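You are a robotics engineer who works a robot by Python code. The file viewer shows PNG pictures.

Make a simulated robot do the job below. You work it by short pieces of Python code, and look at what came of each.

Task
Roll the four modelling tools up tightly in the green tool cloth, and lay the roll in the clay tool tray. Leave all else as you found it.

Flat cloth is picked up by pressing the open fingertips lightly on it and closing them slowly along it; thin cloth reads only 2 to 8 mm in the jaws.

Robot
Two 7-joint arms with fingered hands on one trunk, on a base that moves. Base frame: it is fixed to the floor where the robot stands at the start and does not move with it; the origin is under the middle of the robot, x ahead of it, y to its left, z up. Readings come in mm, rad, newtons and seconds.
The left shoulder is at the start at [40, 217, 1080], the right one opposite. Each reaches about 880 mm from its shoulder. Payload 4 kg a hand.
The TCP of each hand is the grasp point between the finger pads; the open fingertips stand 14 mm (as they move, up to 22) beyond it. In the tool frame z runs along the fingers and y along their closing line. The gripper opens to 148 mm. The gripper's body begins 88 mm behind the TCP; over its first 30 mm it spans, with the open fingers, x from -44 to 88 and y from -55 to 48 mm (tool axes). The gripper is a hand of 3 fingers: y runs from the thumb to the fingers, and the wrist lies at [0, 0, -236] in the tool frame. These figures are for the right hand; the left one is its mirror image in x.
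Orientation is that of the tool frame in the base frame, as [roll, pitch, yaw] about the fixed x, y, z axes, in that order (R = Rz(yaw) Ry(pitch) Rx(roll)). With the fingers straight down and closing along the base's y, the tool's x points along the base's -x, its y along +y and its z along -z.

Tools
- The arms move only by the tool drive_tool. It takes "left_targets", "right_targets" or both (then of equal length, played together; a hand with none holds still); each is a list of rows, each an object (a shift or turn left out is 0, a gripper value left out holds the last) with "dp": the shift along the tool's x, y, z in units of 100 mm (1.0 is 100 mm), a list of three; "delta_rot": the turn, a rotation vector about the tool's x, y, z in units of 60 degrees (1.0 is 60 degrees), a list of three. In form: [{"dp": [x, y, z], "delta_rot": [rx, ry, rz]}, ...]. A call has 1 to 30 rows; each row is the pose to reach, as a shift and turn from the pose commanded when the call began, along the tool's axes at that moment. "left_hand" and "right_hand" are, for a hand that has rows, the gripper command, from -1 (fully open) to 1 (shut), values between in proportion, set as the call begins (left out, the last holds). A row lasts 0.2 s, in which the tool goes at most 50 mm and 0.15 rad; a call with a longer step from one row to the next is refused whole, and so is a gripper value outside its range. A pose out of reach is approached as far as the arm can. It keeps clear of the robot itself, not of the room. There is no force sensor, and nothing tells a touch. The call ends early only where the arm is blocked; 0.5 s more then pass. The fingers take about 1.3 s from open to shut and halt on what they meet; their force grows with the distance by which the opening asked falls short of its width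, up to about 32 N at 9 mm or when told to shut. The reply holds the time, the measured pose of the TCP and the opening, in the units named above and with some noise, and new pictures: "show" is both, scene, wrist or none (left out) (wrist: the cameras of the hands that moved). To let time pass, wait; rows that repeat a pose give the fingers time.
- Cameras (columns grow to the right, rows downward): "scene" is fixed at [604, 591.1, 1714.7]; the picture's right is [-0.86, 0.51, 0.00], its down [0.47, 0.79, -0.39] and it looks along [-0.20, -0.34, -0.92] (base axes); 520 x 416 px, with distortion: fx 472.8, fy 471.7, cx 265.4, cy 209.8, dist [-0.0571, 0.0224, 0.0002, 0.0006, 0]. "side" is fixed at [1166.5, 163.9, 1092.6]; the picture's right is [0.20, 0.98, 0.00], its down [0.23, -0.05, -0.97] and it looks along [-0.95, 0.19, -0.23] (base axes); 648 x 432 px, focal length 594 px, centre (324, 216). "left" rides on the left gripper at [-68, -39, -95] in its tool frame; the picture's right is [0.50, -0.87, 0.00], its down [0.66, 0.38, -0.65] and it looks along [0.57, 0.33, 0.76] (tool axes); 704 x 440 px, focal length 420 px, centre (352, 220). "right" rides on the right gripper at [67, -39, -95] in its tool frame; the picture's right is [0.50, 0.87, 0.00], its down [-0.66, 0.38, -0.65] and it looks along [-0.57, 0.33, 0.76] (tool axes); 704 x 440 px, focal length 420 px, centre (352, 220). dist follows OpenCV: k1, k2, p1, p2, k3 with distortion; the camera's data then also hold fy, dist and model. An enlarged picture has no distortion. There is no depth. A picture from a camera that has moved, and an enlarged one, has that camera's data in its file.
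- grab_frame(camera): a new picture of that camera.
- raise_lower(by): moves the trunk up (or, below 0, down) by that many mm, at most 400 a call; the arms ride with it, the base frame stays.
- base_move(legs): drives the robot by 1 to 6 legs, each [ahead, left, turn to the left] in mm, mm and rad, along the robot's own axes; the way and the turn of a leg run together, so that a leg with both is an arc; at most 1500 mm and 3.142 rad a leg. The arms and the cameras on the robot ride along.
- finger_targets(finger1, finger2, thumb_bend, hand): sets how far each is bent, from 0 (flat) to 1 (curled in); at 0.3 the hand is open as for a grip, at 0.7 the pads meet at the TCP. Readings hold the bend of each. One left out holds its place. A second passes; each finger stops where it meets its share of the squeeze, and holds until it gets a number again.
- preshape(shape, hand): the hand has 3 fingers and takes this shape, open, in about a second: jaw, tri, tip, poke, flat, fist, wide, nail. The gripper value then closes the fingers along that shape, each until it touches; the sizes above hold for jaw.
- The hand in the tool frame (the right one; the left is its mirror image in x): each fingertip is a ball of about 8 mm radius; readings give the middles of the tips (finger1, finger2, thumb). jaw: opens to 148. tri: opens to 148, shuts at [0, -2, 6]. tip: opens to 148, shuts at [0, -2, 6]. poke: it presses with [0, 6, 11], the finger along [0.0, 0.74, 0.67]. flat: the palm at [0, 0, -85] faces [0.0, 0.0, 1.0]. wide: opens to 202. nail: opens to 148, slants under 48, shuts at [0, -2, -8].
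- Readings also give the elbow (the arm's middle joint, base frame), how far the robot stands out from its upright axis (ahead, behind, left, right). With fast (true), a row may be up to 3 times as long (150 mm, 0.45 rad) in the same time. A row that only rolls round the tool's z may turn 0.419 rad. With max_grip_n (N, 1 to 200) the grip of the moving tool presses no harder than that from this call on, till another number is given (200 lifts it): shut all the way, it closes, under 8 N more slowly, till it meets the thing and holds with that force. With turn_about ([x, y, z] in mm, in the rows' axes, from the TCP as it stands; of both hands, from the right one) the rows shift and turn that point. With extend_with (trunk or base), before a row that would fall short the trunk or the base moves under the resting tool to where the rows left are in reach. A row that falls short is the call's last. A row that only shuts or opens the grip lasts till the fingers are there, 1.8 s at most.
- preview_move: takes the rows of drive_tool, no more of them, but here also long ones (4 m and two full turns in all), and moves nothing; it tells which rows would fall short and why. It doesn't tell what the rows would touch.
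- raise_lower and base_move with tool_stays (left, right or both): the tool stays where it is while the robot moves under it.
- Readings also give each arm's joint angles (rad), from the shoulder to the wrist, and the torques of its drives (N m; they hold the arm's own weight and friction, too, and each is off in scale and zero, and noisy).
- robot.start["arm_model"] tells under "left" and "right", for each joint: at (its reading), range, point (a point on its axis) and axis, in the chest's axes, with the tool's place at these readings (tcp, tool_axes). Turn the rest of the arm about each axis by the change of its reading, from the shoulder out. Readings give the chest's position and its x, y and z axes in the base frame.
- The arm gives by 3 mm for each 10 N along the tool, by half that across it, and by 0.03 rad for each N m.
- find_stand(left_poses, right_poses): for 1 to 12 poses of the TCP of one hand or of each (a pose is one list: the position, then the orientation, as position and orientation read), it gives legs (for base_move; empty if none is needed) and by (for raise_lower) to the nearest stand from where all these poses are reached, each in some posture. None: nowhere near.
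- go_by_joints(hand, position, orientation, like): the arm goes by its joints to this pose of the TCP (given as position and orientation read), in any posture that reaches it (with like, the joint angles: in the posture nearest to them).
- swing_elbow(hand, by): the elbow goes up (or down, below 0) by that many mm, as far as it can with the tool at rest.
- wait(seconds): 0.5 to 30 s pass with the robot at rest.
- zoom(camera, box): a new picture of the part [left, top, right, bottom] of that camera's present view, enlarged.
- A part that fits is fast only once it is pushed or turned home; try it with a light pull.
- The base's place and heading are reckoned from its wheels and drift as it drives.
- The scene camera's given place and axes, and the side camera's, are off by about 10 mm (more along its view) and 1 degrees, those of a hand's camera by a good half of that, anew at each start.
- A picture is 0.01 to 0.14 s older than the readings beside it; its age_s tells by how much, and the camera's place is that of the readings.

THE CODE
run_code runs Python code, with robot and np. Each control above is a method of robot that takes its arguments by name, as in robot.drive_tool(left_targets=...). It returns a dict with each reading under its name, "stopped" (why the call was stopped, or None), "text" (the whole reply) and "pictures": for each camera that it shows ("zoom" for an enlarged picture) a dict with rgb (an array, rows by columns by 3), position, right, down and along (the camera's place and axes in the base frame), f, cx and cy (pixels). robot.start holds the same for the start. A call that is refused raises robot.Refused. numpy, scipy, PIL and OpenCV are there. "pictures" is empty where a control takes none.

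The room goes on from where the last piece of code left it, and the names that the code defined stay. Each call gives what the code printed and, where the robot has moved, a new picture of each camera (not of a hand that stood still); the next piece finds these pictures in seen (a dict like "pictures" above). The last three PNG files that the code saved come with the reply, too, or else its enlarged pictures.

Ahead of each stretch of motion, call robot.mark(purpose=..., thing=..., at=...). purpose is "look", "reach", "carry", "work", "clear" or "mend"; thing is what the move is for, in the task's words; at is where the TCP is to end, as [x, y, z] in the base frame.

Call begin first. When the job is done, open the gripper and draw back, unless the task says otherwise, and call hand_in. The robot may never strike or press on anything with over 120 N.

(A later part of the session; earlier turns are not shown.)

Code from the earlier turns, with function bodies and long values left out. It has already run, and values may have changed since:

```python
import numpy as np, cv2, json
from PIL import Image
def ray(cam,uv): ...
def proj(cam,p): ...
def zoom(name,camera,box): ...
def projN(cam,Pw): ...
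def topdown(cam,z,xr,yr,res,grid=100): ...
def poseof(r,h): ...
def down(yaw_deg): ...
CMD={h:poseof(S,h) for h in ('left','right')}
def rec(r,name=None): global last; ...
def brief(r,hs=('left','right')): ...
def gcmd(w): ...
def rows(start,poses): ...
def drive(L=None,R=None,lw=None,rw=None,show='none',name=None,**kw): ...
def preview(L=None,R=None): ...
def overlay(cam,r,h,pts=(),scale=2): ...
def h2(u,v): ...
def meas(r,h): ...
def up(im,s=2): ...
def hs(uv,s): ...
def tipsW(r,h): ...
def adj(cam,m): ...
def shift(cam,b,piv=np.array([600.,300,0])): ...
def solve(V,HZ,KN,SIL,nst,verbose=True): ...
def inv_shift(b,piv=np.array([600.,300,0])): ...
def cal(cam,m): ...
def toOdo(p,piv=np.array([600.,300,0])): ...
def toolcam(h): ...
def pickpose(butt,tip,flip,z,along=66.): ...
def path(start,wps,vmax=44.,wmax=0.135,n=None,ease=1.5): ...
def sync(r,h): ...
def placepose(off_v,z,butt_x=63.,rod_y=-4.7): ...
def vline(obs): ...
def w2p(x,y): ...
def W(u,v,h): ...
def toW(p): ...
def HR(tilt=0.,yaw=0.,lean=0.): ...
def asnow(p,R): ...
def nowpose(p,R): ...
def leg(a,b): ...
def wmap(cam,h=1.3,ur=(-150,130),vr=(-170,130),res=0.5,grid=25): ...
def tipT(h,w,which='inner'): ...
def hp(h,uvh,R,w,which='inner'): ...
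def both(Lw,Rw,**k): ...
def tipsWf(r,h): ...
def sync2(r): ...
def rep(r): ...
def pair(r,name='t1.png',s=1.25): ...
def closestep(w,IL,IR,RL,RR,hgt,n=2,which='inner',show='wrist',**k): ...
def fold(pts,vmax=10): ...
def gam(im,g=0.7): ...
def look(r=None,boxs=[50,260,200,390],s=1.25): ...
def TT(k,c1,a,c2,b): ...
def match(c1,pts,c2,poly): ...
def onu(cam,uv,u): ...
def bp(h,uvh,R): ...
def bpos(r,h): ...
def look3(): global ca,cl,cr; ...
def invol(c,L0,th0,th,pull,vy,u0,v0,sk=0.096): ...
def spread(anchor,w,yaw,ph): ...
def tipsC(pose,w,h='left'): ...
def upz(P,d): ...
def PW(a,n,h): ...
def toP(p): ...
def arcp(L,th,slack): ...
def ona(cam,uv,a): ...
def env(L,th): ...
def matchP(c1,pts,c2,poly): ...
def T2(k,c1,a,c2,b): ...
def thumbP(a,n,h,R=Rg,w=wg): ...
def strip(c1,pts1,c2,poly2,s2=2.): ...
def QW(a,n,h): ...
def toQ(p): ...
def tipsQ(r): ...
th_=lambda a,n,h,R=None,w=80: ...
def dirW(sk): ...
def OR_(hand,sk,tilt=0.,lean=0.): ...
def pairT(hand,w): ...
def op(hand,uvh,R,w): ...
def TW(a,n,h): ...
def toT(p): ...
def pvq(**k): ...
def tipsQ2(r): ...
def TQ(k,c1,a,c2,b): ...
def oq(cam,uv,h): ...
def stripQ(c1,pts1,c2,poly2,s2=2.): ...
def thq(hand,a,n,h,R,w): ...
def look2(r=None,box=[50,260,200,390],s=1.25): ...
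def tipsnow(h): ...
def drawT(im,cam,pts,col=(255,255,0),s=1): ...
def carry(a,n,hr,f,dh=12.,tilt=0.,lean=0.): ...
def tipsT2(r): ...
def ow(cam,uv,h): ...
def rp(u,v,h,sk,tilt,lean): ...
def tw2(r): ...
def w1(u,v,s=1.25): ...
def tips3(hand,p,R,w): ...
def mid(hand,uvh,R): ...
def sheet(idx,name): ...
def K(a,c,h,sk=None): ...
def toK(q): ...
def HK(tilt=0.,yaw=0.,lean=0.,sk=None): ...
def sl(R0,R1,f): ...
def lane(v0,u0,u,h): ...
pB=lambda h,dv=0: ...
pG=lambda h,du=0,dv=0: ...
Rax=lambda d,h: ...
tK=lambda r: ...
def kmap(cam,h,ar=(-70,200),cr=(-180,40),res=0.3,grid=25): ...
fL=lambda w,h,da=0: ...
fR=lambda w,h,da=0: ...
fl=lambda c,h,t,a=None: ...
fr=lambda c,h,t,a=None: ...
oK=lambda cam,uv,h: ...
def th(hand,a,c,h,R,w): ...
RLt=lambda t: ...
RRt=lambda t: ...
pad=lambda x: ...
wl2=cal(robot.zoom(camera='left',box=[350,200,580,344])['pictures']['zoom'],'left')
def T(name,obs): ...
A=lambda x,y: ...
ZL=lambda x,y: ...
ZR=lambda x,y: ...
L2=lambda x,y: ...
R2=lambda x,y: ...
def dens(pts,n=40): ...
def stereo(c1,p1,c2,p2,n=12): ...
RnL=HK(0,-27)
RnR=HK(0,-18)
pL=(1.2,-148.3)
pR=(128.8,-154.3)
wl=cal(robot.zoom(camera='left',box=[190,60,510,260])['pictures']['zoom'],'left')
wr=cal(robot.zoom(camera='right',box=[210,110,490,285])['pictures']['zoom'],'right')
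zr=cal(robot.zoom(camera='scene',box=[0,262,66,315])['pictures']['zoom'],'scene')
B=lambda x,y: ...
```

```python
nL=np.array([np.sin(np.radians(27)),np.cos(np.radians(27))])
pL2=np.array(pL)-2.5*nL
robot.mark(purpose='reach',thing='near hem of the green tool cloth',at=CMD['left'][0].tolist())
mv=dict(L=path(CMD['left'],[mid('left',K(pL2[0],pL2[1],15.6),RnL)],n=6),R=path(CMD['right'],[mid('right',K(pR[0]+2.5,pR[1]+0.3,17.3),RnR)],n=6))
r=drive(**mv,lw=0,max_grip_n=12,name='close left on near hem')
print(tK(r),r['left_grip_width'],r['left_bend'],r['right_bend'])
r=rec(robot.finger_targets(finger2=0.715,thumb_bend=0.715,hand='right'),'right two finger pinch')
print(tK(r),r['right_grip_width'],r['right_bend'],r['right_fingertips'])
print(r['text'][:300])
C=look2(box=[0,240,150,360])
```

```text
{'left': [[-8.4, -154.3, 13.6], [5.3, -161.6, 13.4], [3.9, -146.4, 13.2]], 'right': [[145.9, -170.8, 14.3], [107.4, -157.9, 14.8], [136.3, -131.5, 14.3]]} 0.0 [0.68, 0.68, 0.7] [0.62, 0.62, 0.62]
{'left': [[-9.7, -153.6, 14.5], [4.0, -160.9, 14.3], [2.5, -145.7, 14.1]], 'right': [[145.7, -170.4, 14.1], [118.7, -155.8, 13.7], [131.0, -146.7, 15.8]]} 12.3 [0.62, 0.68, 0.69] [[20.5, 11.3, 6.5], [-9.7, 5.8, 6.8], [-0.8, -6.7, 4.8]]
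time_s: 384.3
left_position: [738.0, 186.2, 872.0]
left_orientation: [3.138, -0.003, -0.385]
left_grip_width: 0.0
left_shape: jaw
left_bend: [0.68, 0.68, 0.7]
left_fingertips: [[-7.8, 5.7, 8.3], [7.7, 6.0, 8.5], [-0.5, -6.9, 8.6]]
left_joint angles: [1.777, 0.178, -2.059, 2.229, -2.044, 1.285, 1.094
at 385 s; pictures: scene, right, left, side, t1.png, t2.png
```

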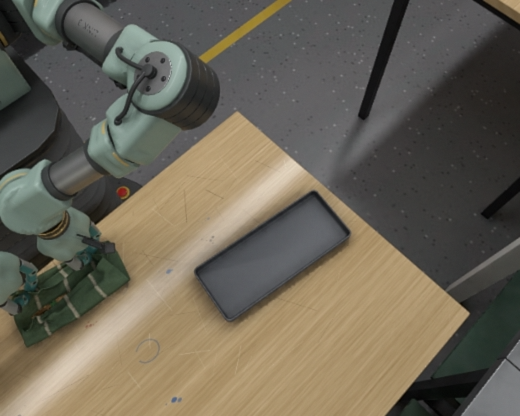

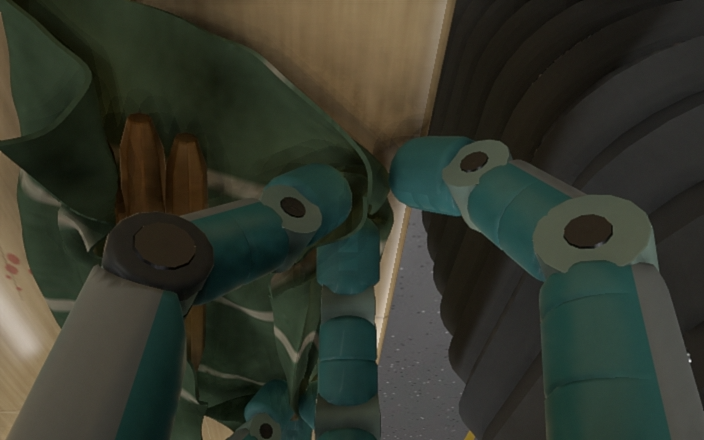

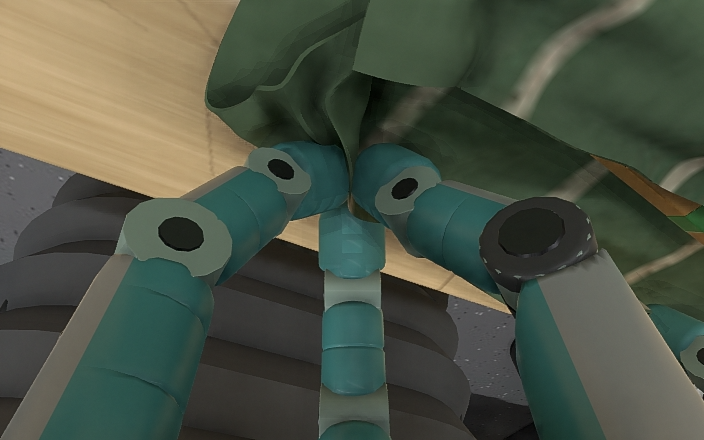

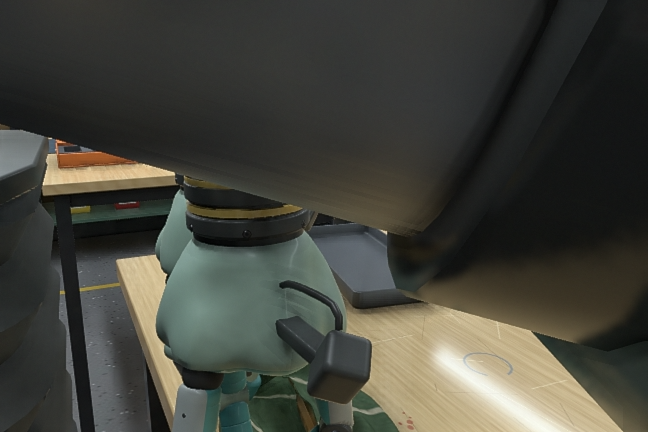

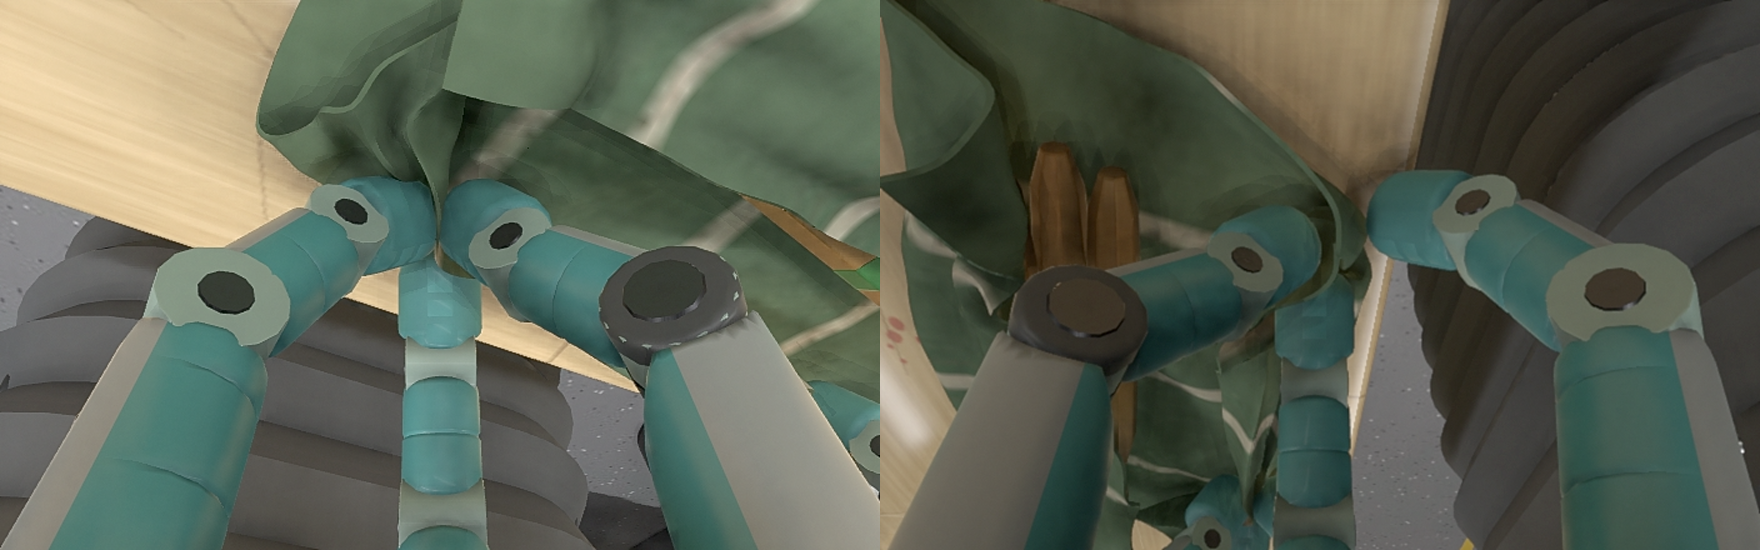

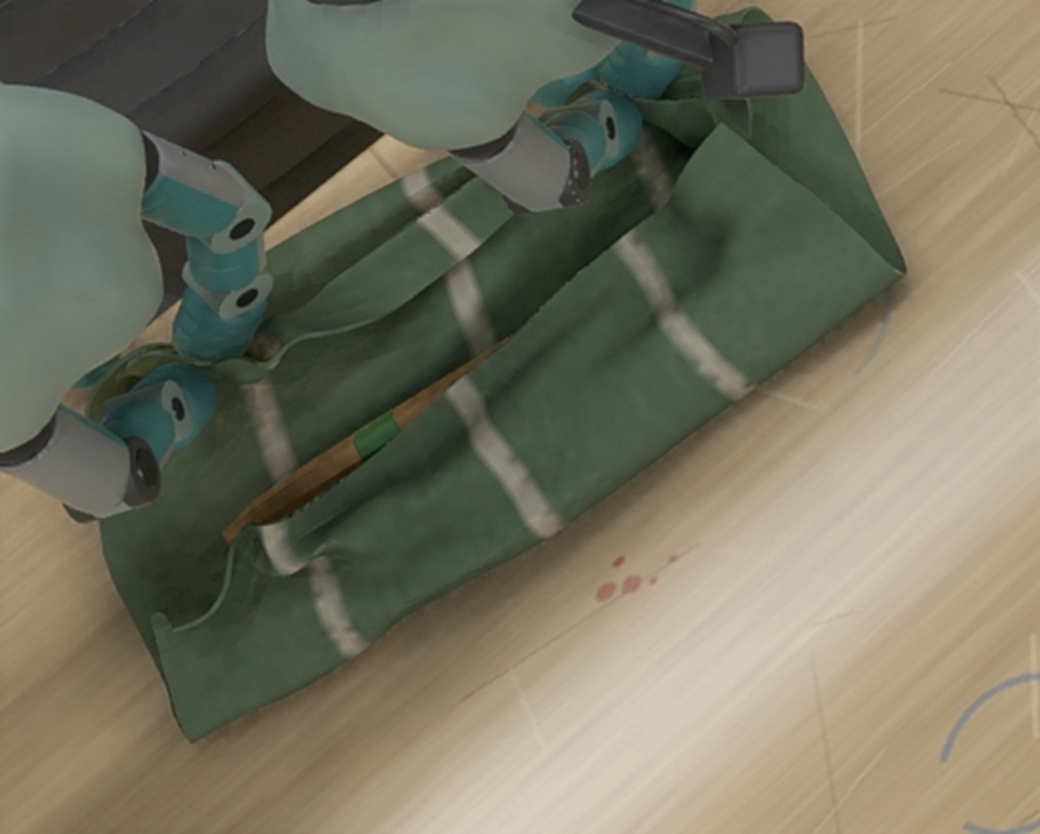

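```python
Lw=[mid('left',K(0,-153,34),HK(0,-20)),mid('left',K(-1,-150,60),HK(0,-8))]
Rw=[mid('right',K(132,-155,36),HK(0,-13)),mid('right',K(134,-151,62),HK(0,-4))]
mv=both(Lw,Rw,vmax=10.)
s=pvq(**mv); print(s,len(mv['L']))
if s.startswith('every'):
    robot.mark(purpose='work',thing='green tool cloth: lift the outer layer',at=Rw[-1][0].tolist())
    r=drive(**mv,show='wrist',name='lift near hem')
    print(tK(r),r['left_bend'],r['right_bend'])
    C=look2(r,box=[0,230,150,350])
```

```text
every row is in reach 7
{'left': [[-8.9, -155.7, 57.3], [6.4, -158.3, 57.1], [0.1, -144.3, 56.9]], 'right': [[152.6, -163.6, 60.2], [123.1, -155.8, 59.3], [133.4, -143.1, 61.0]]} [0.68, 0.68, 0.7] [0.62, 0.68, 0.69]
at 391 s; pictures: scene, right, left, side, t1.png, t2.png
```

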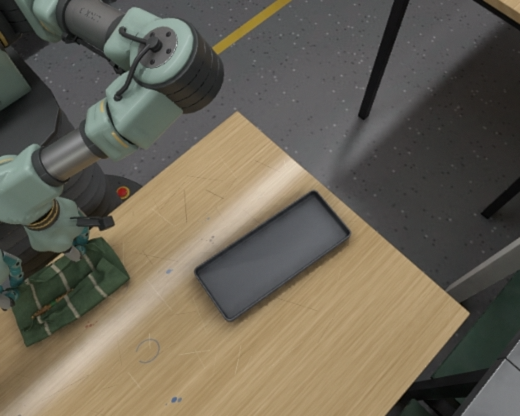

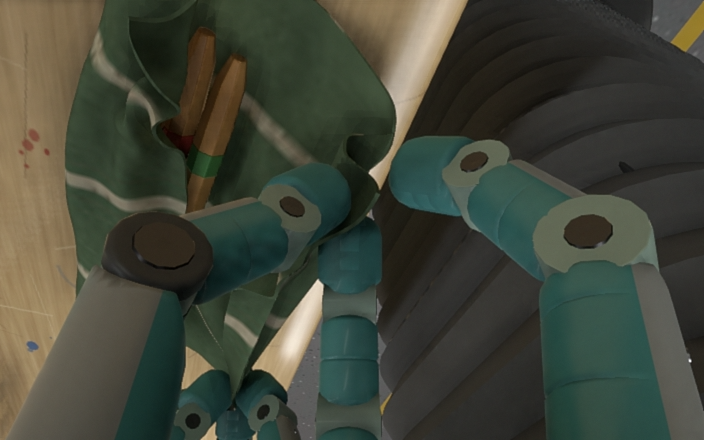

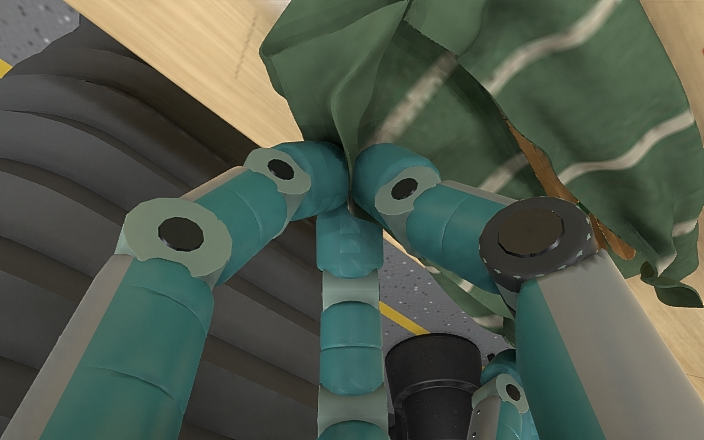

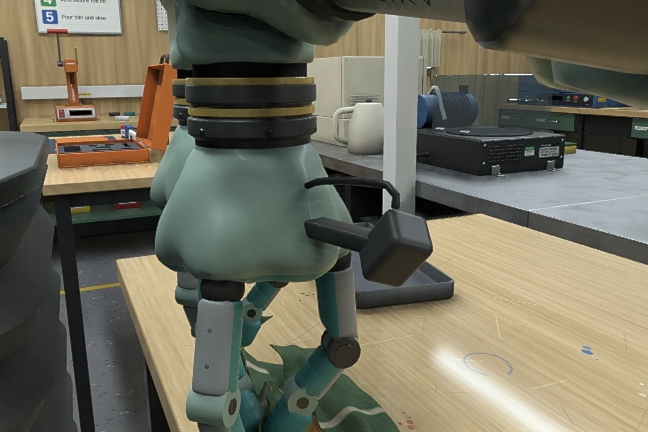

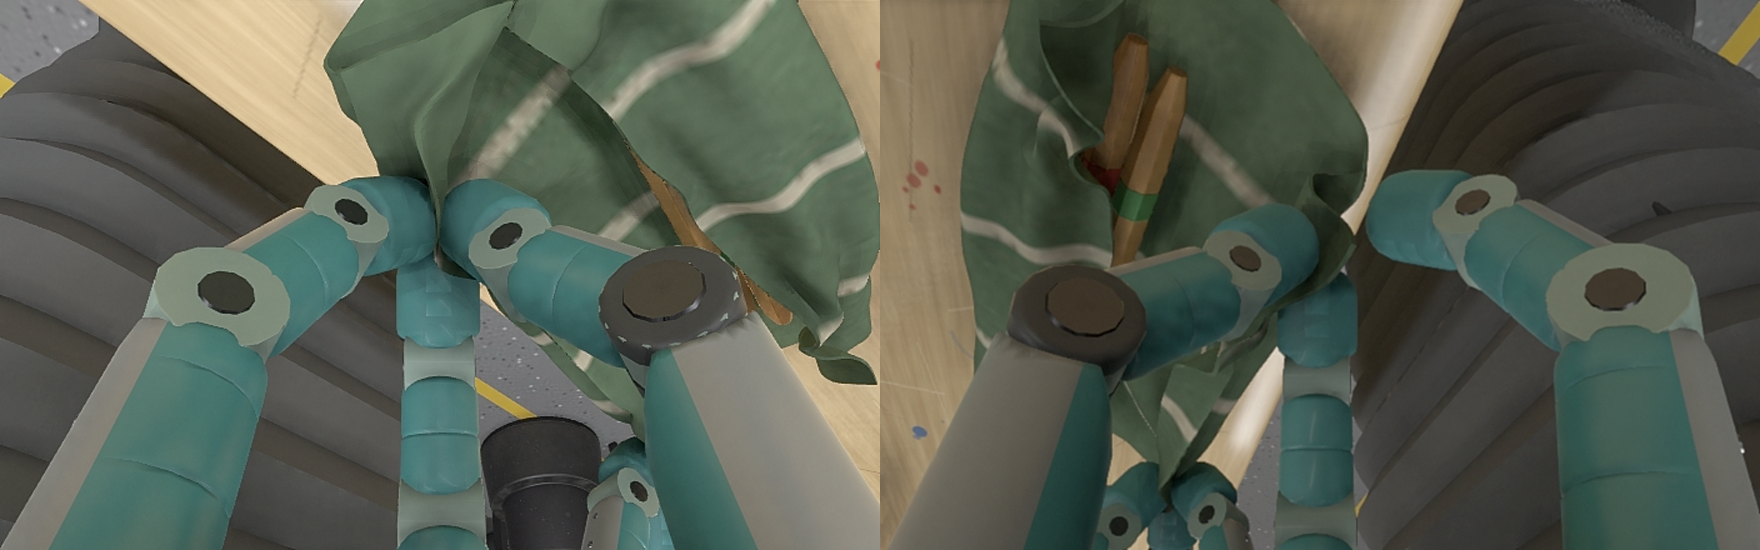

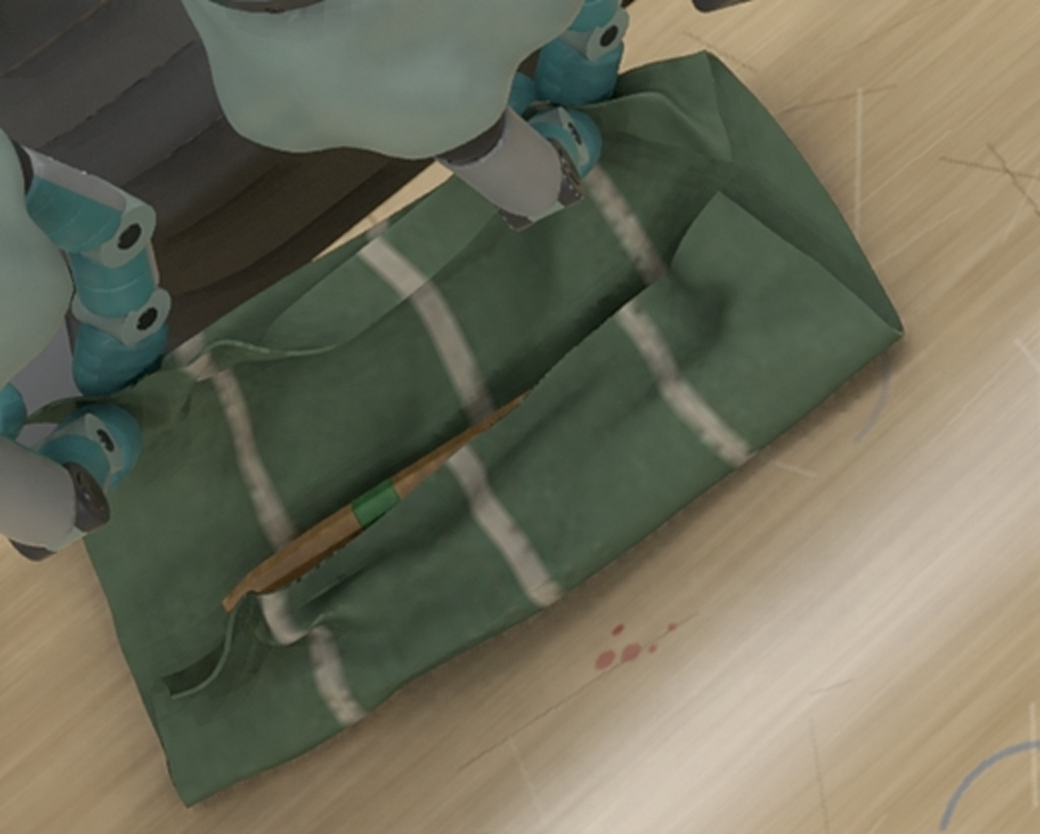

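```python
print('s1'); stereo(C['left'],[w1(478,180),w1(510,135),w1(540,100),w1(562,76)],C['scene'],[h2(590,170),h2(615,205),h2(640,245),h2(660,275)],n=6)
print('s3'); stereo(C['right'],[w1(1185-880,125),w1(1215-880,160),w1(1240-880,182),w1(1265-880,202)],C['scene'],[h2(287,540),h2(262,490),h2(245,450),h2(235,410),h2(222,375)],n=6)
print('mid'); stereo(C['left'],[w1(660,195),w1(630,218),w1(600,243)],C['scene'],[h2(485,418),h2(465,370),h2(445,320),h2(425,290)],n=4)
T('G butt',[(C['right'],w1(1178-880,73)),(C['scene'],h2(228,607))])
T('flapL',[(C['left'],w1(508,27)),(C['scene'],h2(718,195))])
T('L corner',[(C['left'],w1(513,3)),(C['scene'],h2(730,162))])
T('L nose',[(C['left'],w1(326,63)),(C['scene'],h2(708,52))])
wl=cal(robot.zoom(camera='left',box=[230,0,630,250])['pictures']['zoom'],'left')
wr=cal(robot.zoom(camera='right',box=[150,100,470,300])['pictures']['zoom'],'right')
wr2=cal(robot.zoom(camera='right',box=[130,270,370,420])['pictures']['zoom'],'right')
Image.fromarray(up(gam(wl['rgb'],.55),1.6)).save('t1.png')
Image.fromarray(np.hstack([up(gam(wr['rgb'],.55),1.25),up(gam(wr2['rgb'],.55),1.25)])).save('t2.png')
Image.fromarray(kmap(C['scene'],12,ar=(-70,210),cr=(-190,-20),res=0.22)).save('t3.png')
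```

```text
s1
   [   1.7 -141.8   34.9] 0.5
   [   1.8 -136.7   29.8] 0.0
   [   2.3 -131.4   23.1] 0.0
   [   3.2 -125.5   16.7] 0.0
   [   3.7 -119.3   11.1] 0.0
   [   2.8 -113.2   11.5] 1.0
s3
   [ 122.5 -111.     4. ] 1.5
   [ 121.1 -115.6    6.2] 0.0
   [ 119.8 -121.4   10.2] 0.0
   [ 118.6 -127.6   12.8] 0.0
   [ 117.3 -134.1   15.1] 0.0
   [ 115.7 -140.7   16.3] 0.0
mid
   [  61.9 -108.4    4.4] 1.8
   [  62.4 -115.1    3.8] 0.0
   [  60.3 -122.9    8.8] 0.0
   [  57.8 -130.4   14.4] 0.0
G butt [ 140.9 -103.5    9.4] [0.5 0.5]
flapL [ -23.  -115.7   30.3] [0.3 0.3]
L corner [ -32.6 -110.9   54. ] [0.5 0.5]
L nose [ -42.1 -153.3   31.6] [1.1 1.1]
at 393 s; pictures: t1.png, t2.png, t3.png
```

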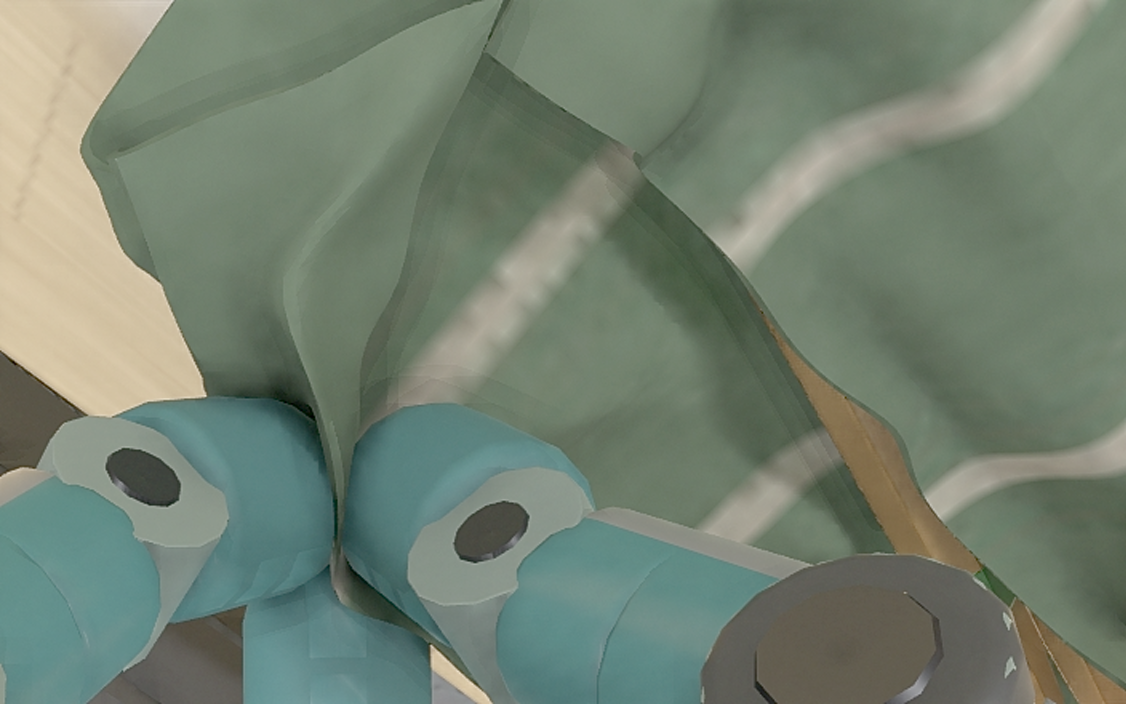

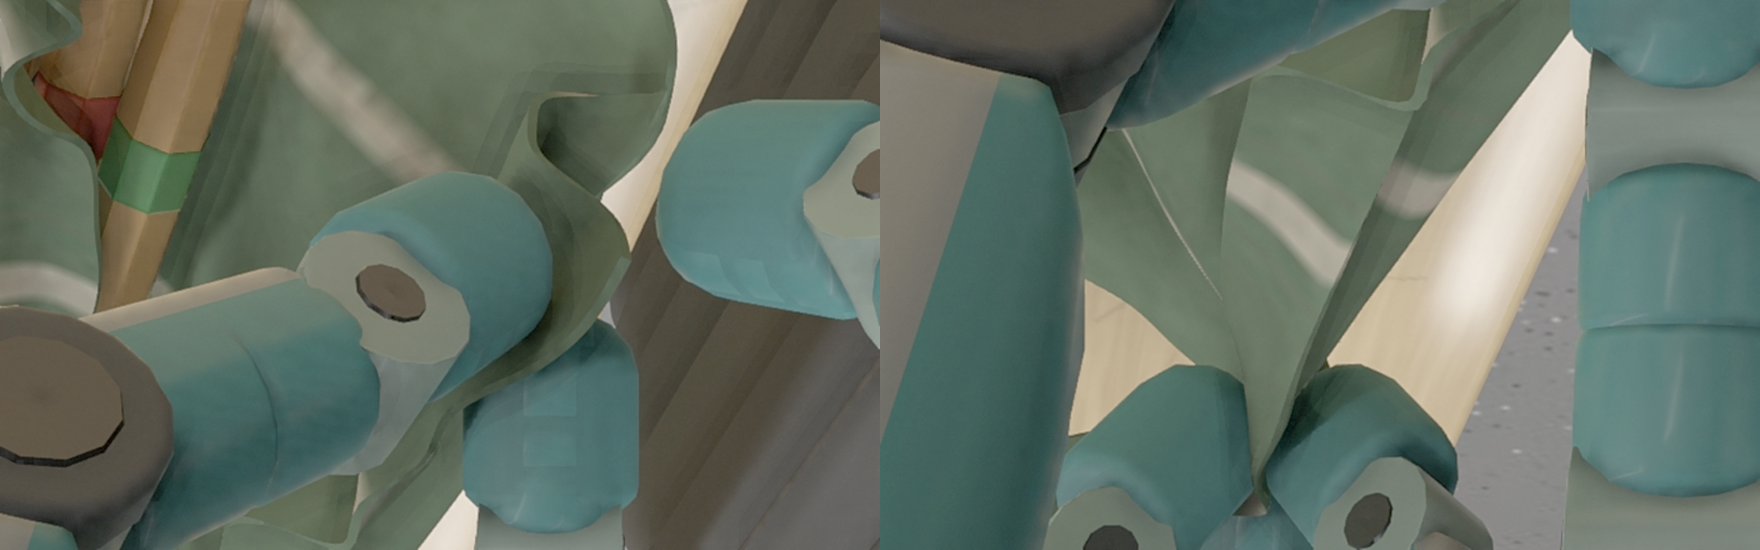

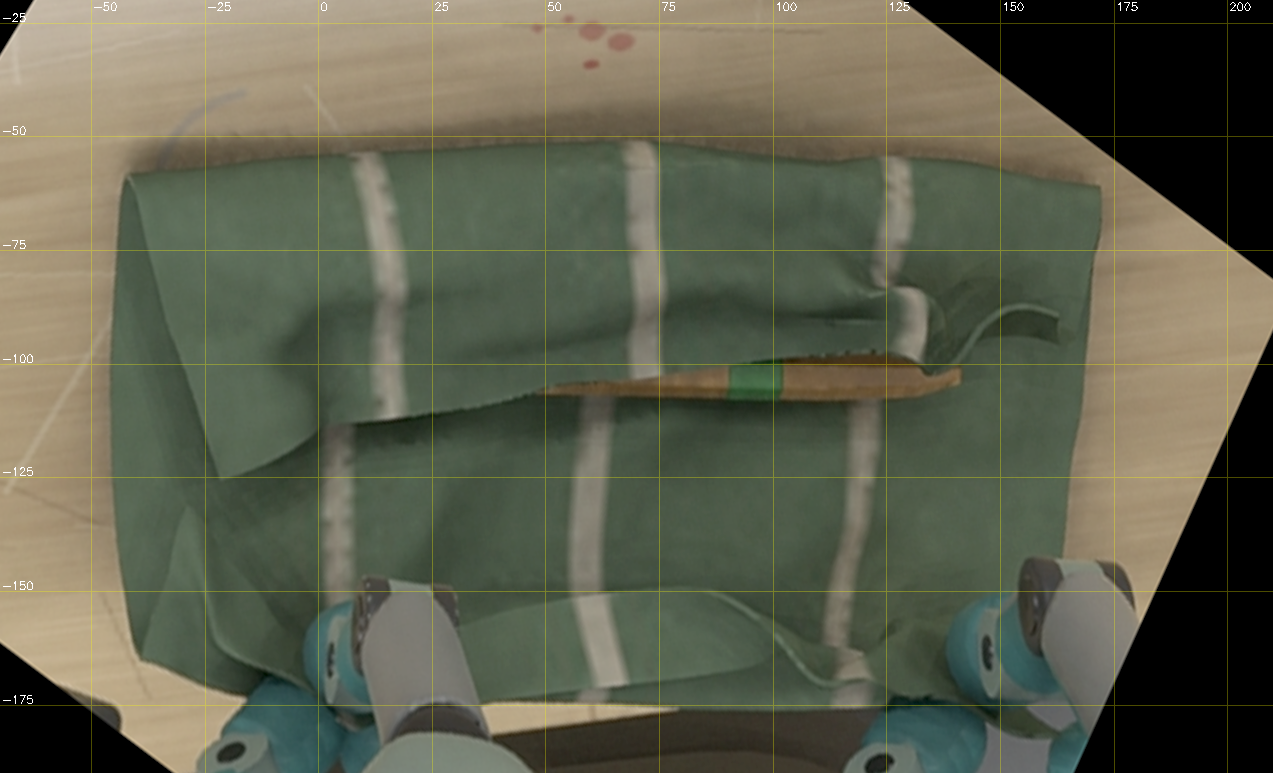

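```python
Lw=[mid('left',K(1,-136,72),HK(0,-4)),mid('left',K(3,-104,80),HK(0,0)),mid('left',K(5,-75,73),HK(2,2)),mid('left',K(6,-53,56),HK(3,3))]
Rw=[mid('right',K(140,-138,86),HK(0,0)),mid('right',K(146,-107,98),HK(0,4)),mid('right',K(150,-71,89),HK(2,7)),mid('right',K(151,-44,68),HK(3,8))]
mv=both(Lw,Rw,vmax=14.)
s=pvq(**mv); print(s,len(mv['L']))
if s.startswith('every'):
    robot.mark(purpose='work',thing='green tool cloth: wrap the outer layer over the tools',at=Rw[-1][0].tolist())
    r=drive(**mv,show='wrist',name='outer layer over')
    print(tK(r),r['left_bend'],r['right_bend'])
    C=look2(r,box=[0,240,150,360])
```

```text
every row is in reach 12
{'left': [[0.3, -61.3, 53.3], [15.9, -61.5, 53.6], [5.8, -47.9, 53.0]], 'right': [[171.9, -51.7, 66.8], [142.0, -51.5, 67.3], [148.8, -35.7, 68.6]]} [0.68, 0.68, 0.7] [0.62, 0.68, 0.69]
at 400 s; pictures: scene, right, left, side, t1.png, t2.png
```

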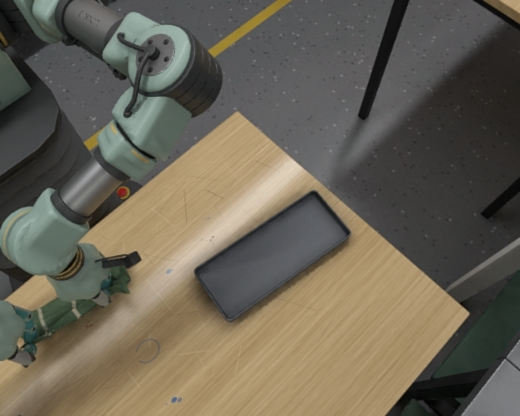

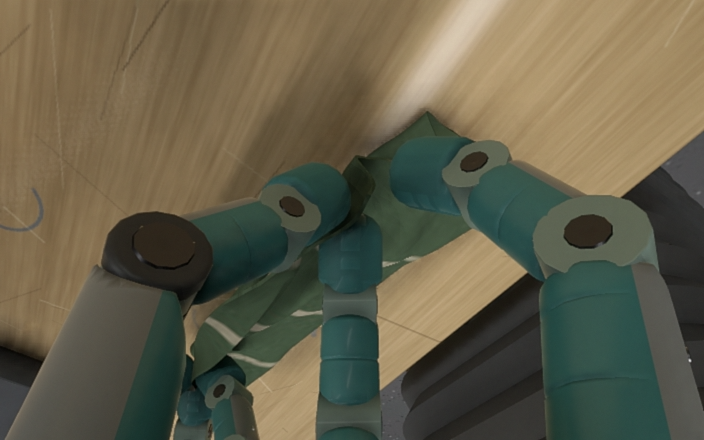

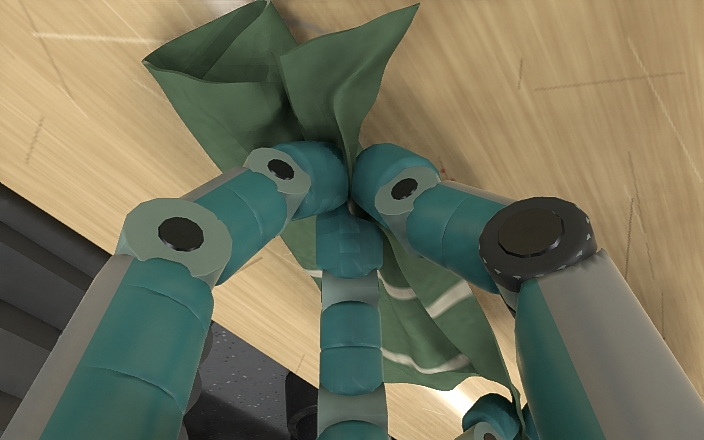

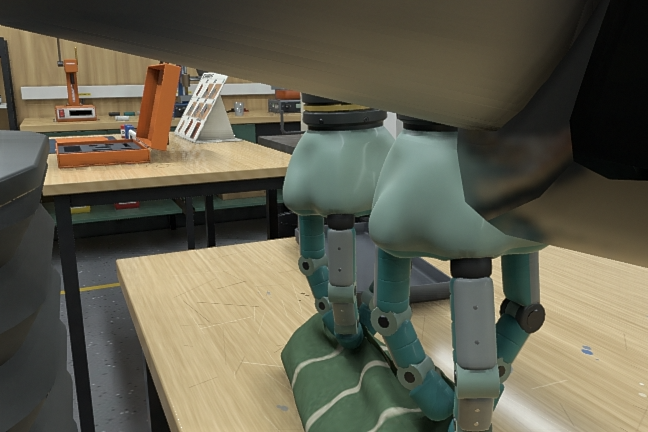

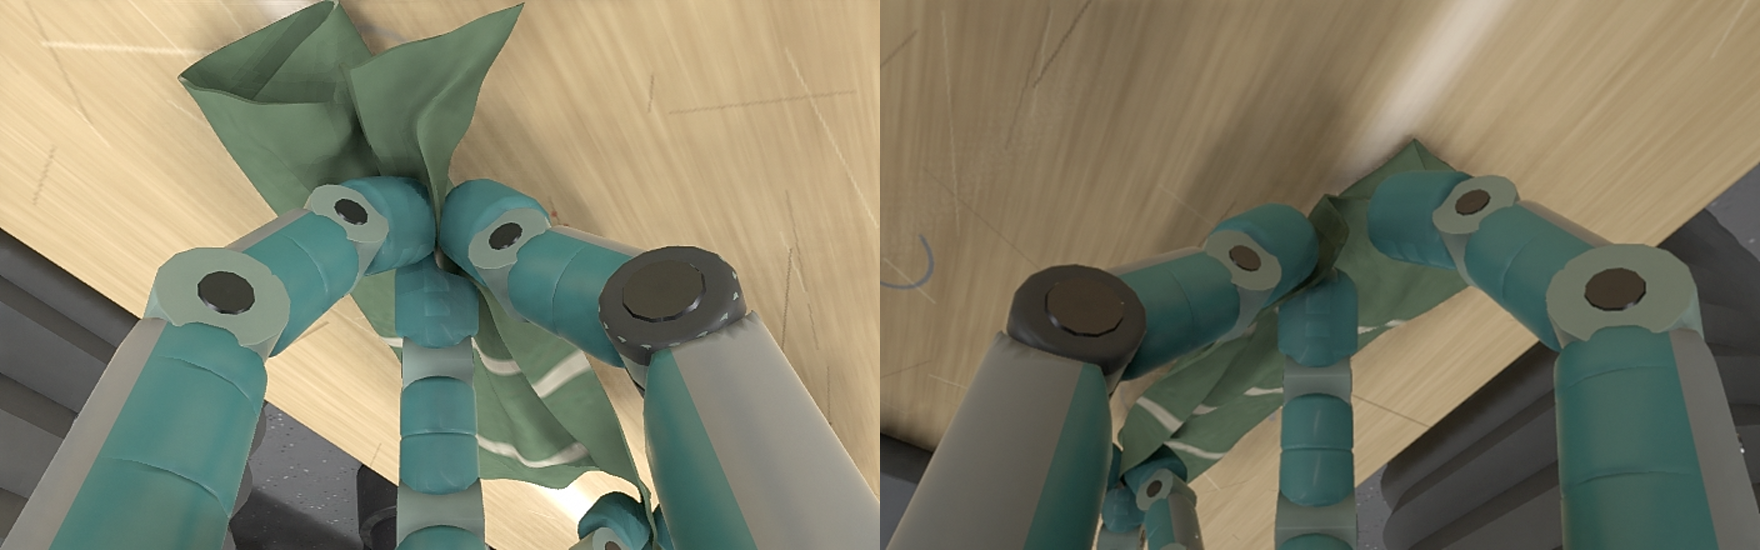

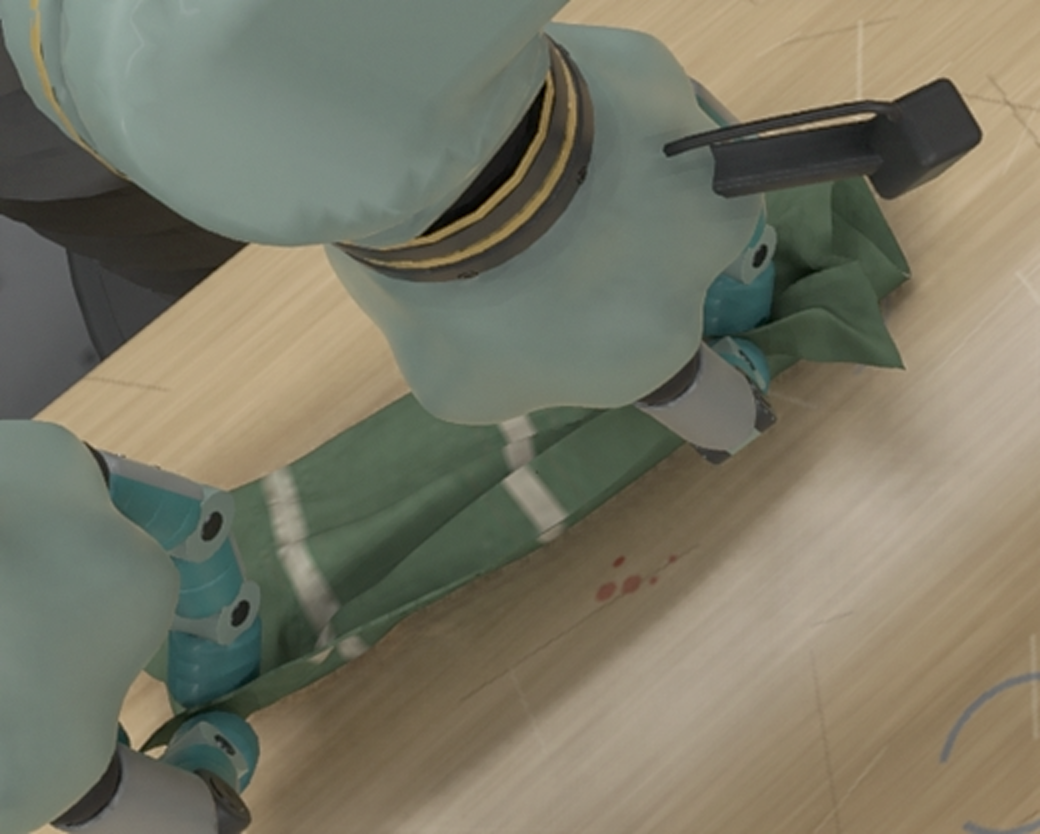

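```python
zs=cal(robot.zoom(camera='side',box=[260,300,458,432])['pictures']['zoom'],'side')
Image.fromarray(up(gam(zs['rgb'],.65),2)).save('t1.png')
Image.fromarray(np.vstack([kmap(C['scene'],12,ar=(-70,210),cr=(-140,0),res=0.25),kmap(C['right'],8,ar=(-70,210),cr=(-140,0),res=0.25)])).save('t2.png')
Image.fromarray(kmap(C['left'],8,ar=(-70,210),cr=(-140,0),res=0.25)).save('t3.png')
def ona(cam,uv,a):
    o,d=ray(cam,uv); oK_=toK(toW(o)); dK=toK(toW(o+d))-oK_
    return (oK_+dK*(a-oK_[0])/dK[0]).round(1)
```

```text
at 402 s; pictures: t1.png, t2.png, t3.png
```

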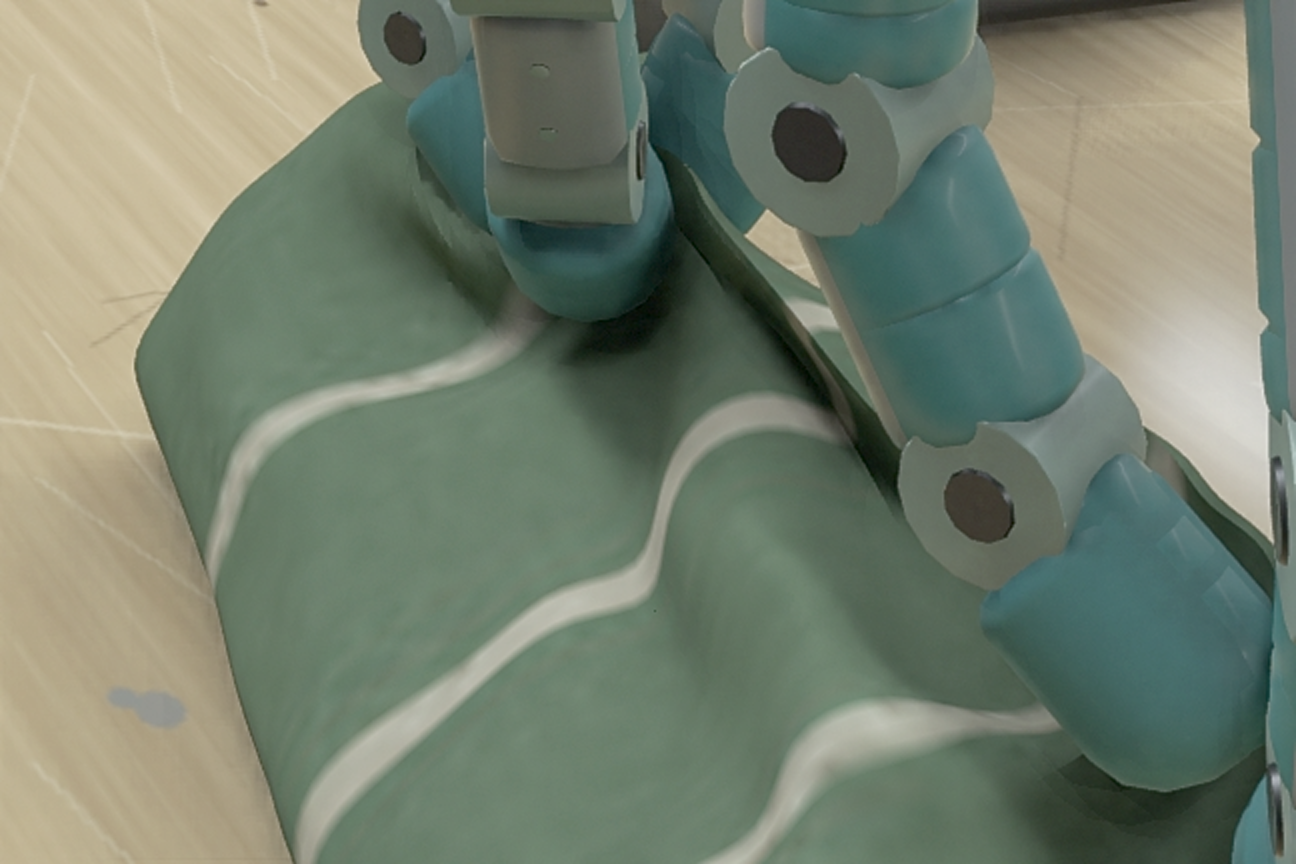

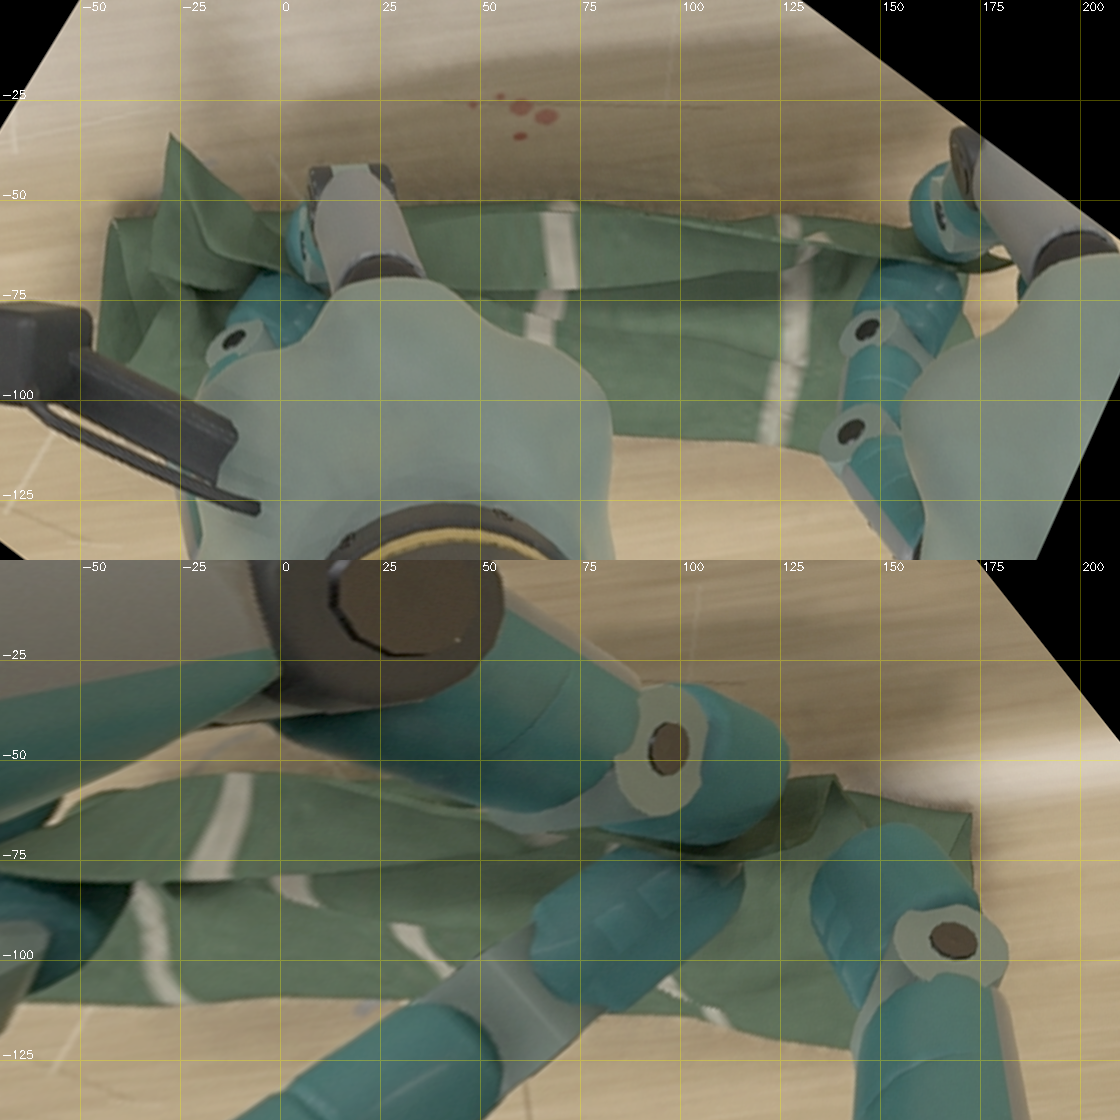

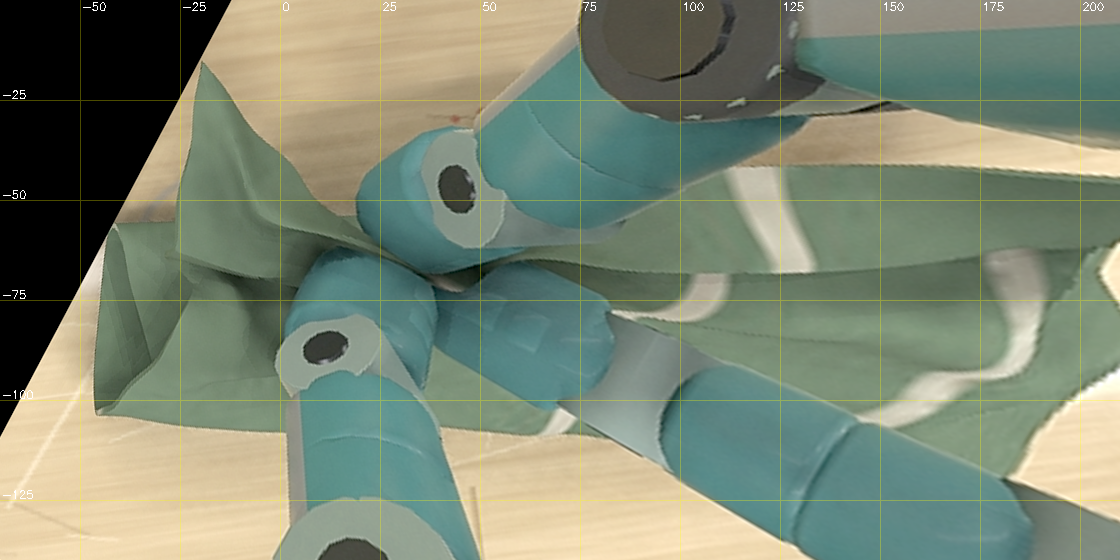

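```python
for nm,a,pts in (('s1',7,[(212,580),(228,500),(250,450),(300,412),(420,380),(490,355),(535,315)]),
                 ('mid',63,[(305,850),(330,800),(420,715),(520,630),(600,595),(645,575),(665,500),(700,435),(760,412),(840,428)]),
                 ('s3',121,[(720,864),(765,840),(795,780),(850,735),(920,722),(1050,718)])):
    P=np.array([ona(zs,A(*q),a) for q in pts]); print(nm,P[:,1:].tolist(),np.linalg.norm(np.diff(P,axis=0),axis=1).sum().round(1))
T('L corner',[(C['left'],w1(523,3)),(C['scene'],h2(903,367))])
T('mid hem',[(C['left'],w1(588,360)),(C['right'],w1(1143-880,402)),(C['scene'],h2(553,522))])
T('mid ridge',[(C['left'],w1(538,397)),(C['right'],w1(1178-880,428)),(C['scene'],h2(517,475))])
```

```text
s1 [[-103.8, 9.9], [-101.6, 19.8], [-98.8, 25.8], [-92.7, 29.7], [-78.0, 31.5], [-69.3, 33.4], [-63.7, 37.7]] 54.8
mid [[-107.5, 9.7], [-104.7, 14.9], [-94.9, 22.9], [-83.9, 30.7], [-75.1, 33.2], [-70.1, 34.7], [-67.9, 43.0], [-64.0, 49.8], [-57.3, 51.3], [-48.2, 48.1]] 79.3
s3 [[-84.0, 39.5], [-79.7, 41.0], [-76.9, 46.5], [-71.6, 50.0], [-64.8, 50.1], [-51.8, 48.1]] 37.0
L corner [-31.7 -18.7  53.4] [0.6 0.6]
mid hem [ 59.4 -37.2  57.2] [1.6 2.2 0.8]
mid ridge [ 60.5 -52.1  61.9] [0.2 1.3 1.3]
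at 402 s; pictures: none, as the robot has not moved
```

```python
Lw=[mid('left',K(6,-42,38),HK(3,3)),mid('left',K(6,-40,24),HK(2,3)),mid('left',K(6,-42,13.5),HK(0,3))]
Rw=[mid('right',K(151,-29,45),HK(3,8)),mid('right',K(151,-26,26),HK(2,8)),mid('right',K(151,-29,12.5),HK(0,8))]
mv=both(Lw,Rw,vmax=10.)
s=pvq(**mv); print(s,len(mv['L']))
if s.startswith('every'):
    robot.mark(purpose='work',thing='green tool cloth: draw the outer layer tight behind the tools',at=Rw[-1][0].tolist())
    r=drive(**mv,show='wrist',name='outer layer down')
    print(tK(r),r['left_bend'],r['right_bend'])
    C=look2(r,box=[10,250,160,370])
    zs=cal(robot.zoom(camera='side',box=[260,300,458,432])['pictures']['zoom'],'side')
    Image.fromarray(up(gam(zs['rgb'],.65),2)).save('t3.png')
```

```text
every row is in reach 8
{'left': [[-0.2, -48.3, 11.9], [14.2, -49.6, 12.2], [5.7, -35.7, 11.3]], 'right': [[172.9, -37.4, 13.0], [144.6, -36.7, 13.1], [151.1, -21.0, 14.1]]} [0.68, 0.68, 0.7] [0.62, 0.69, 0.69]
at 408 s; pictures: scene, right, left, side, t1.png, t2.png, t3.png
```

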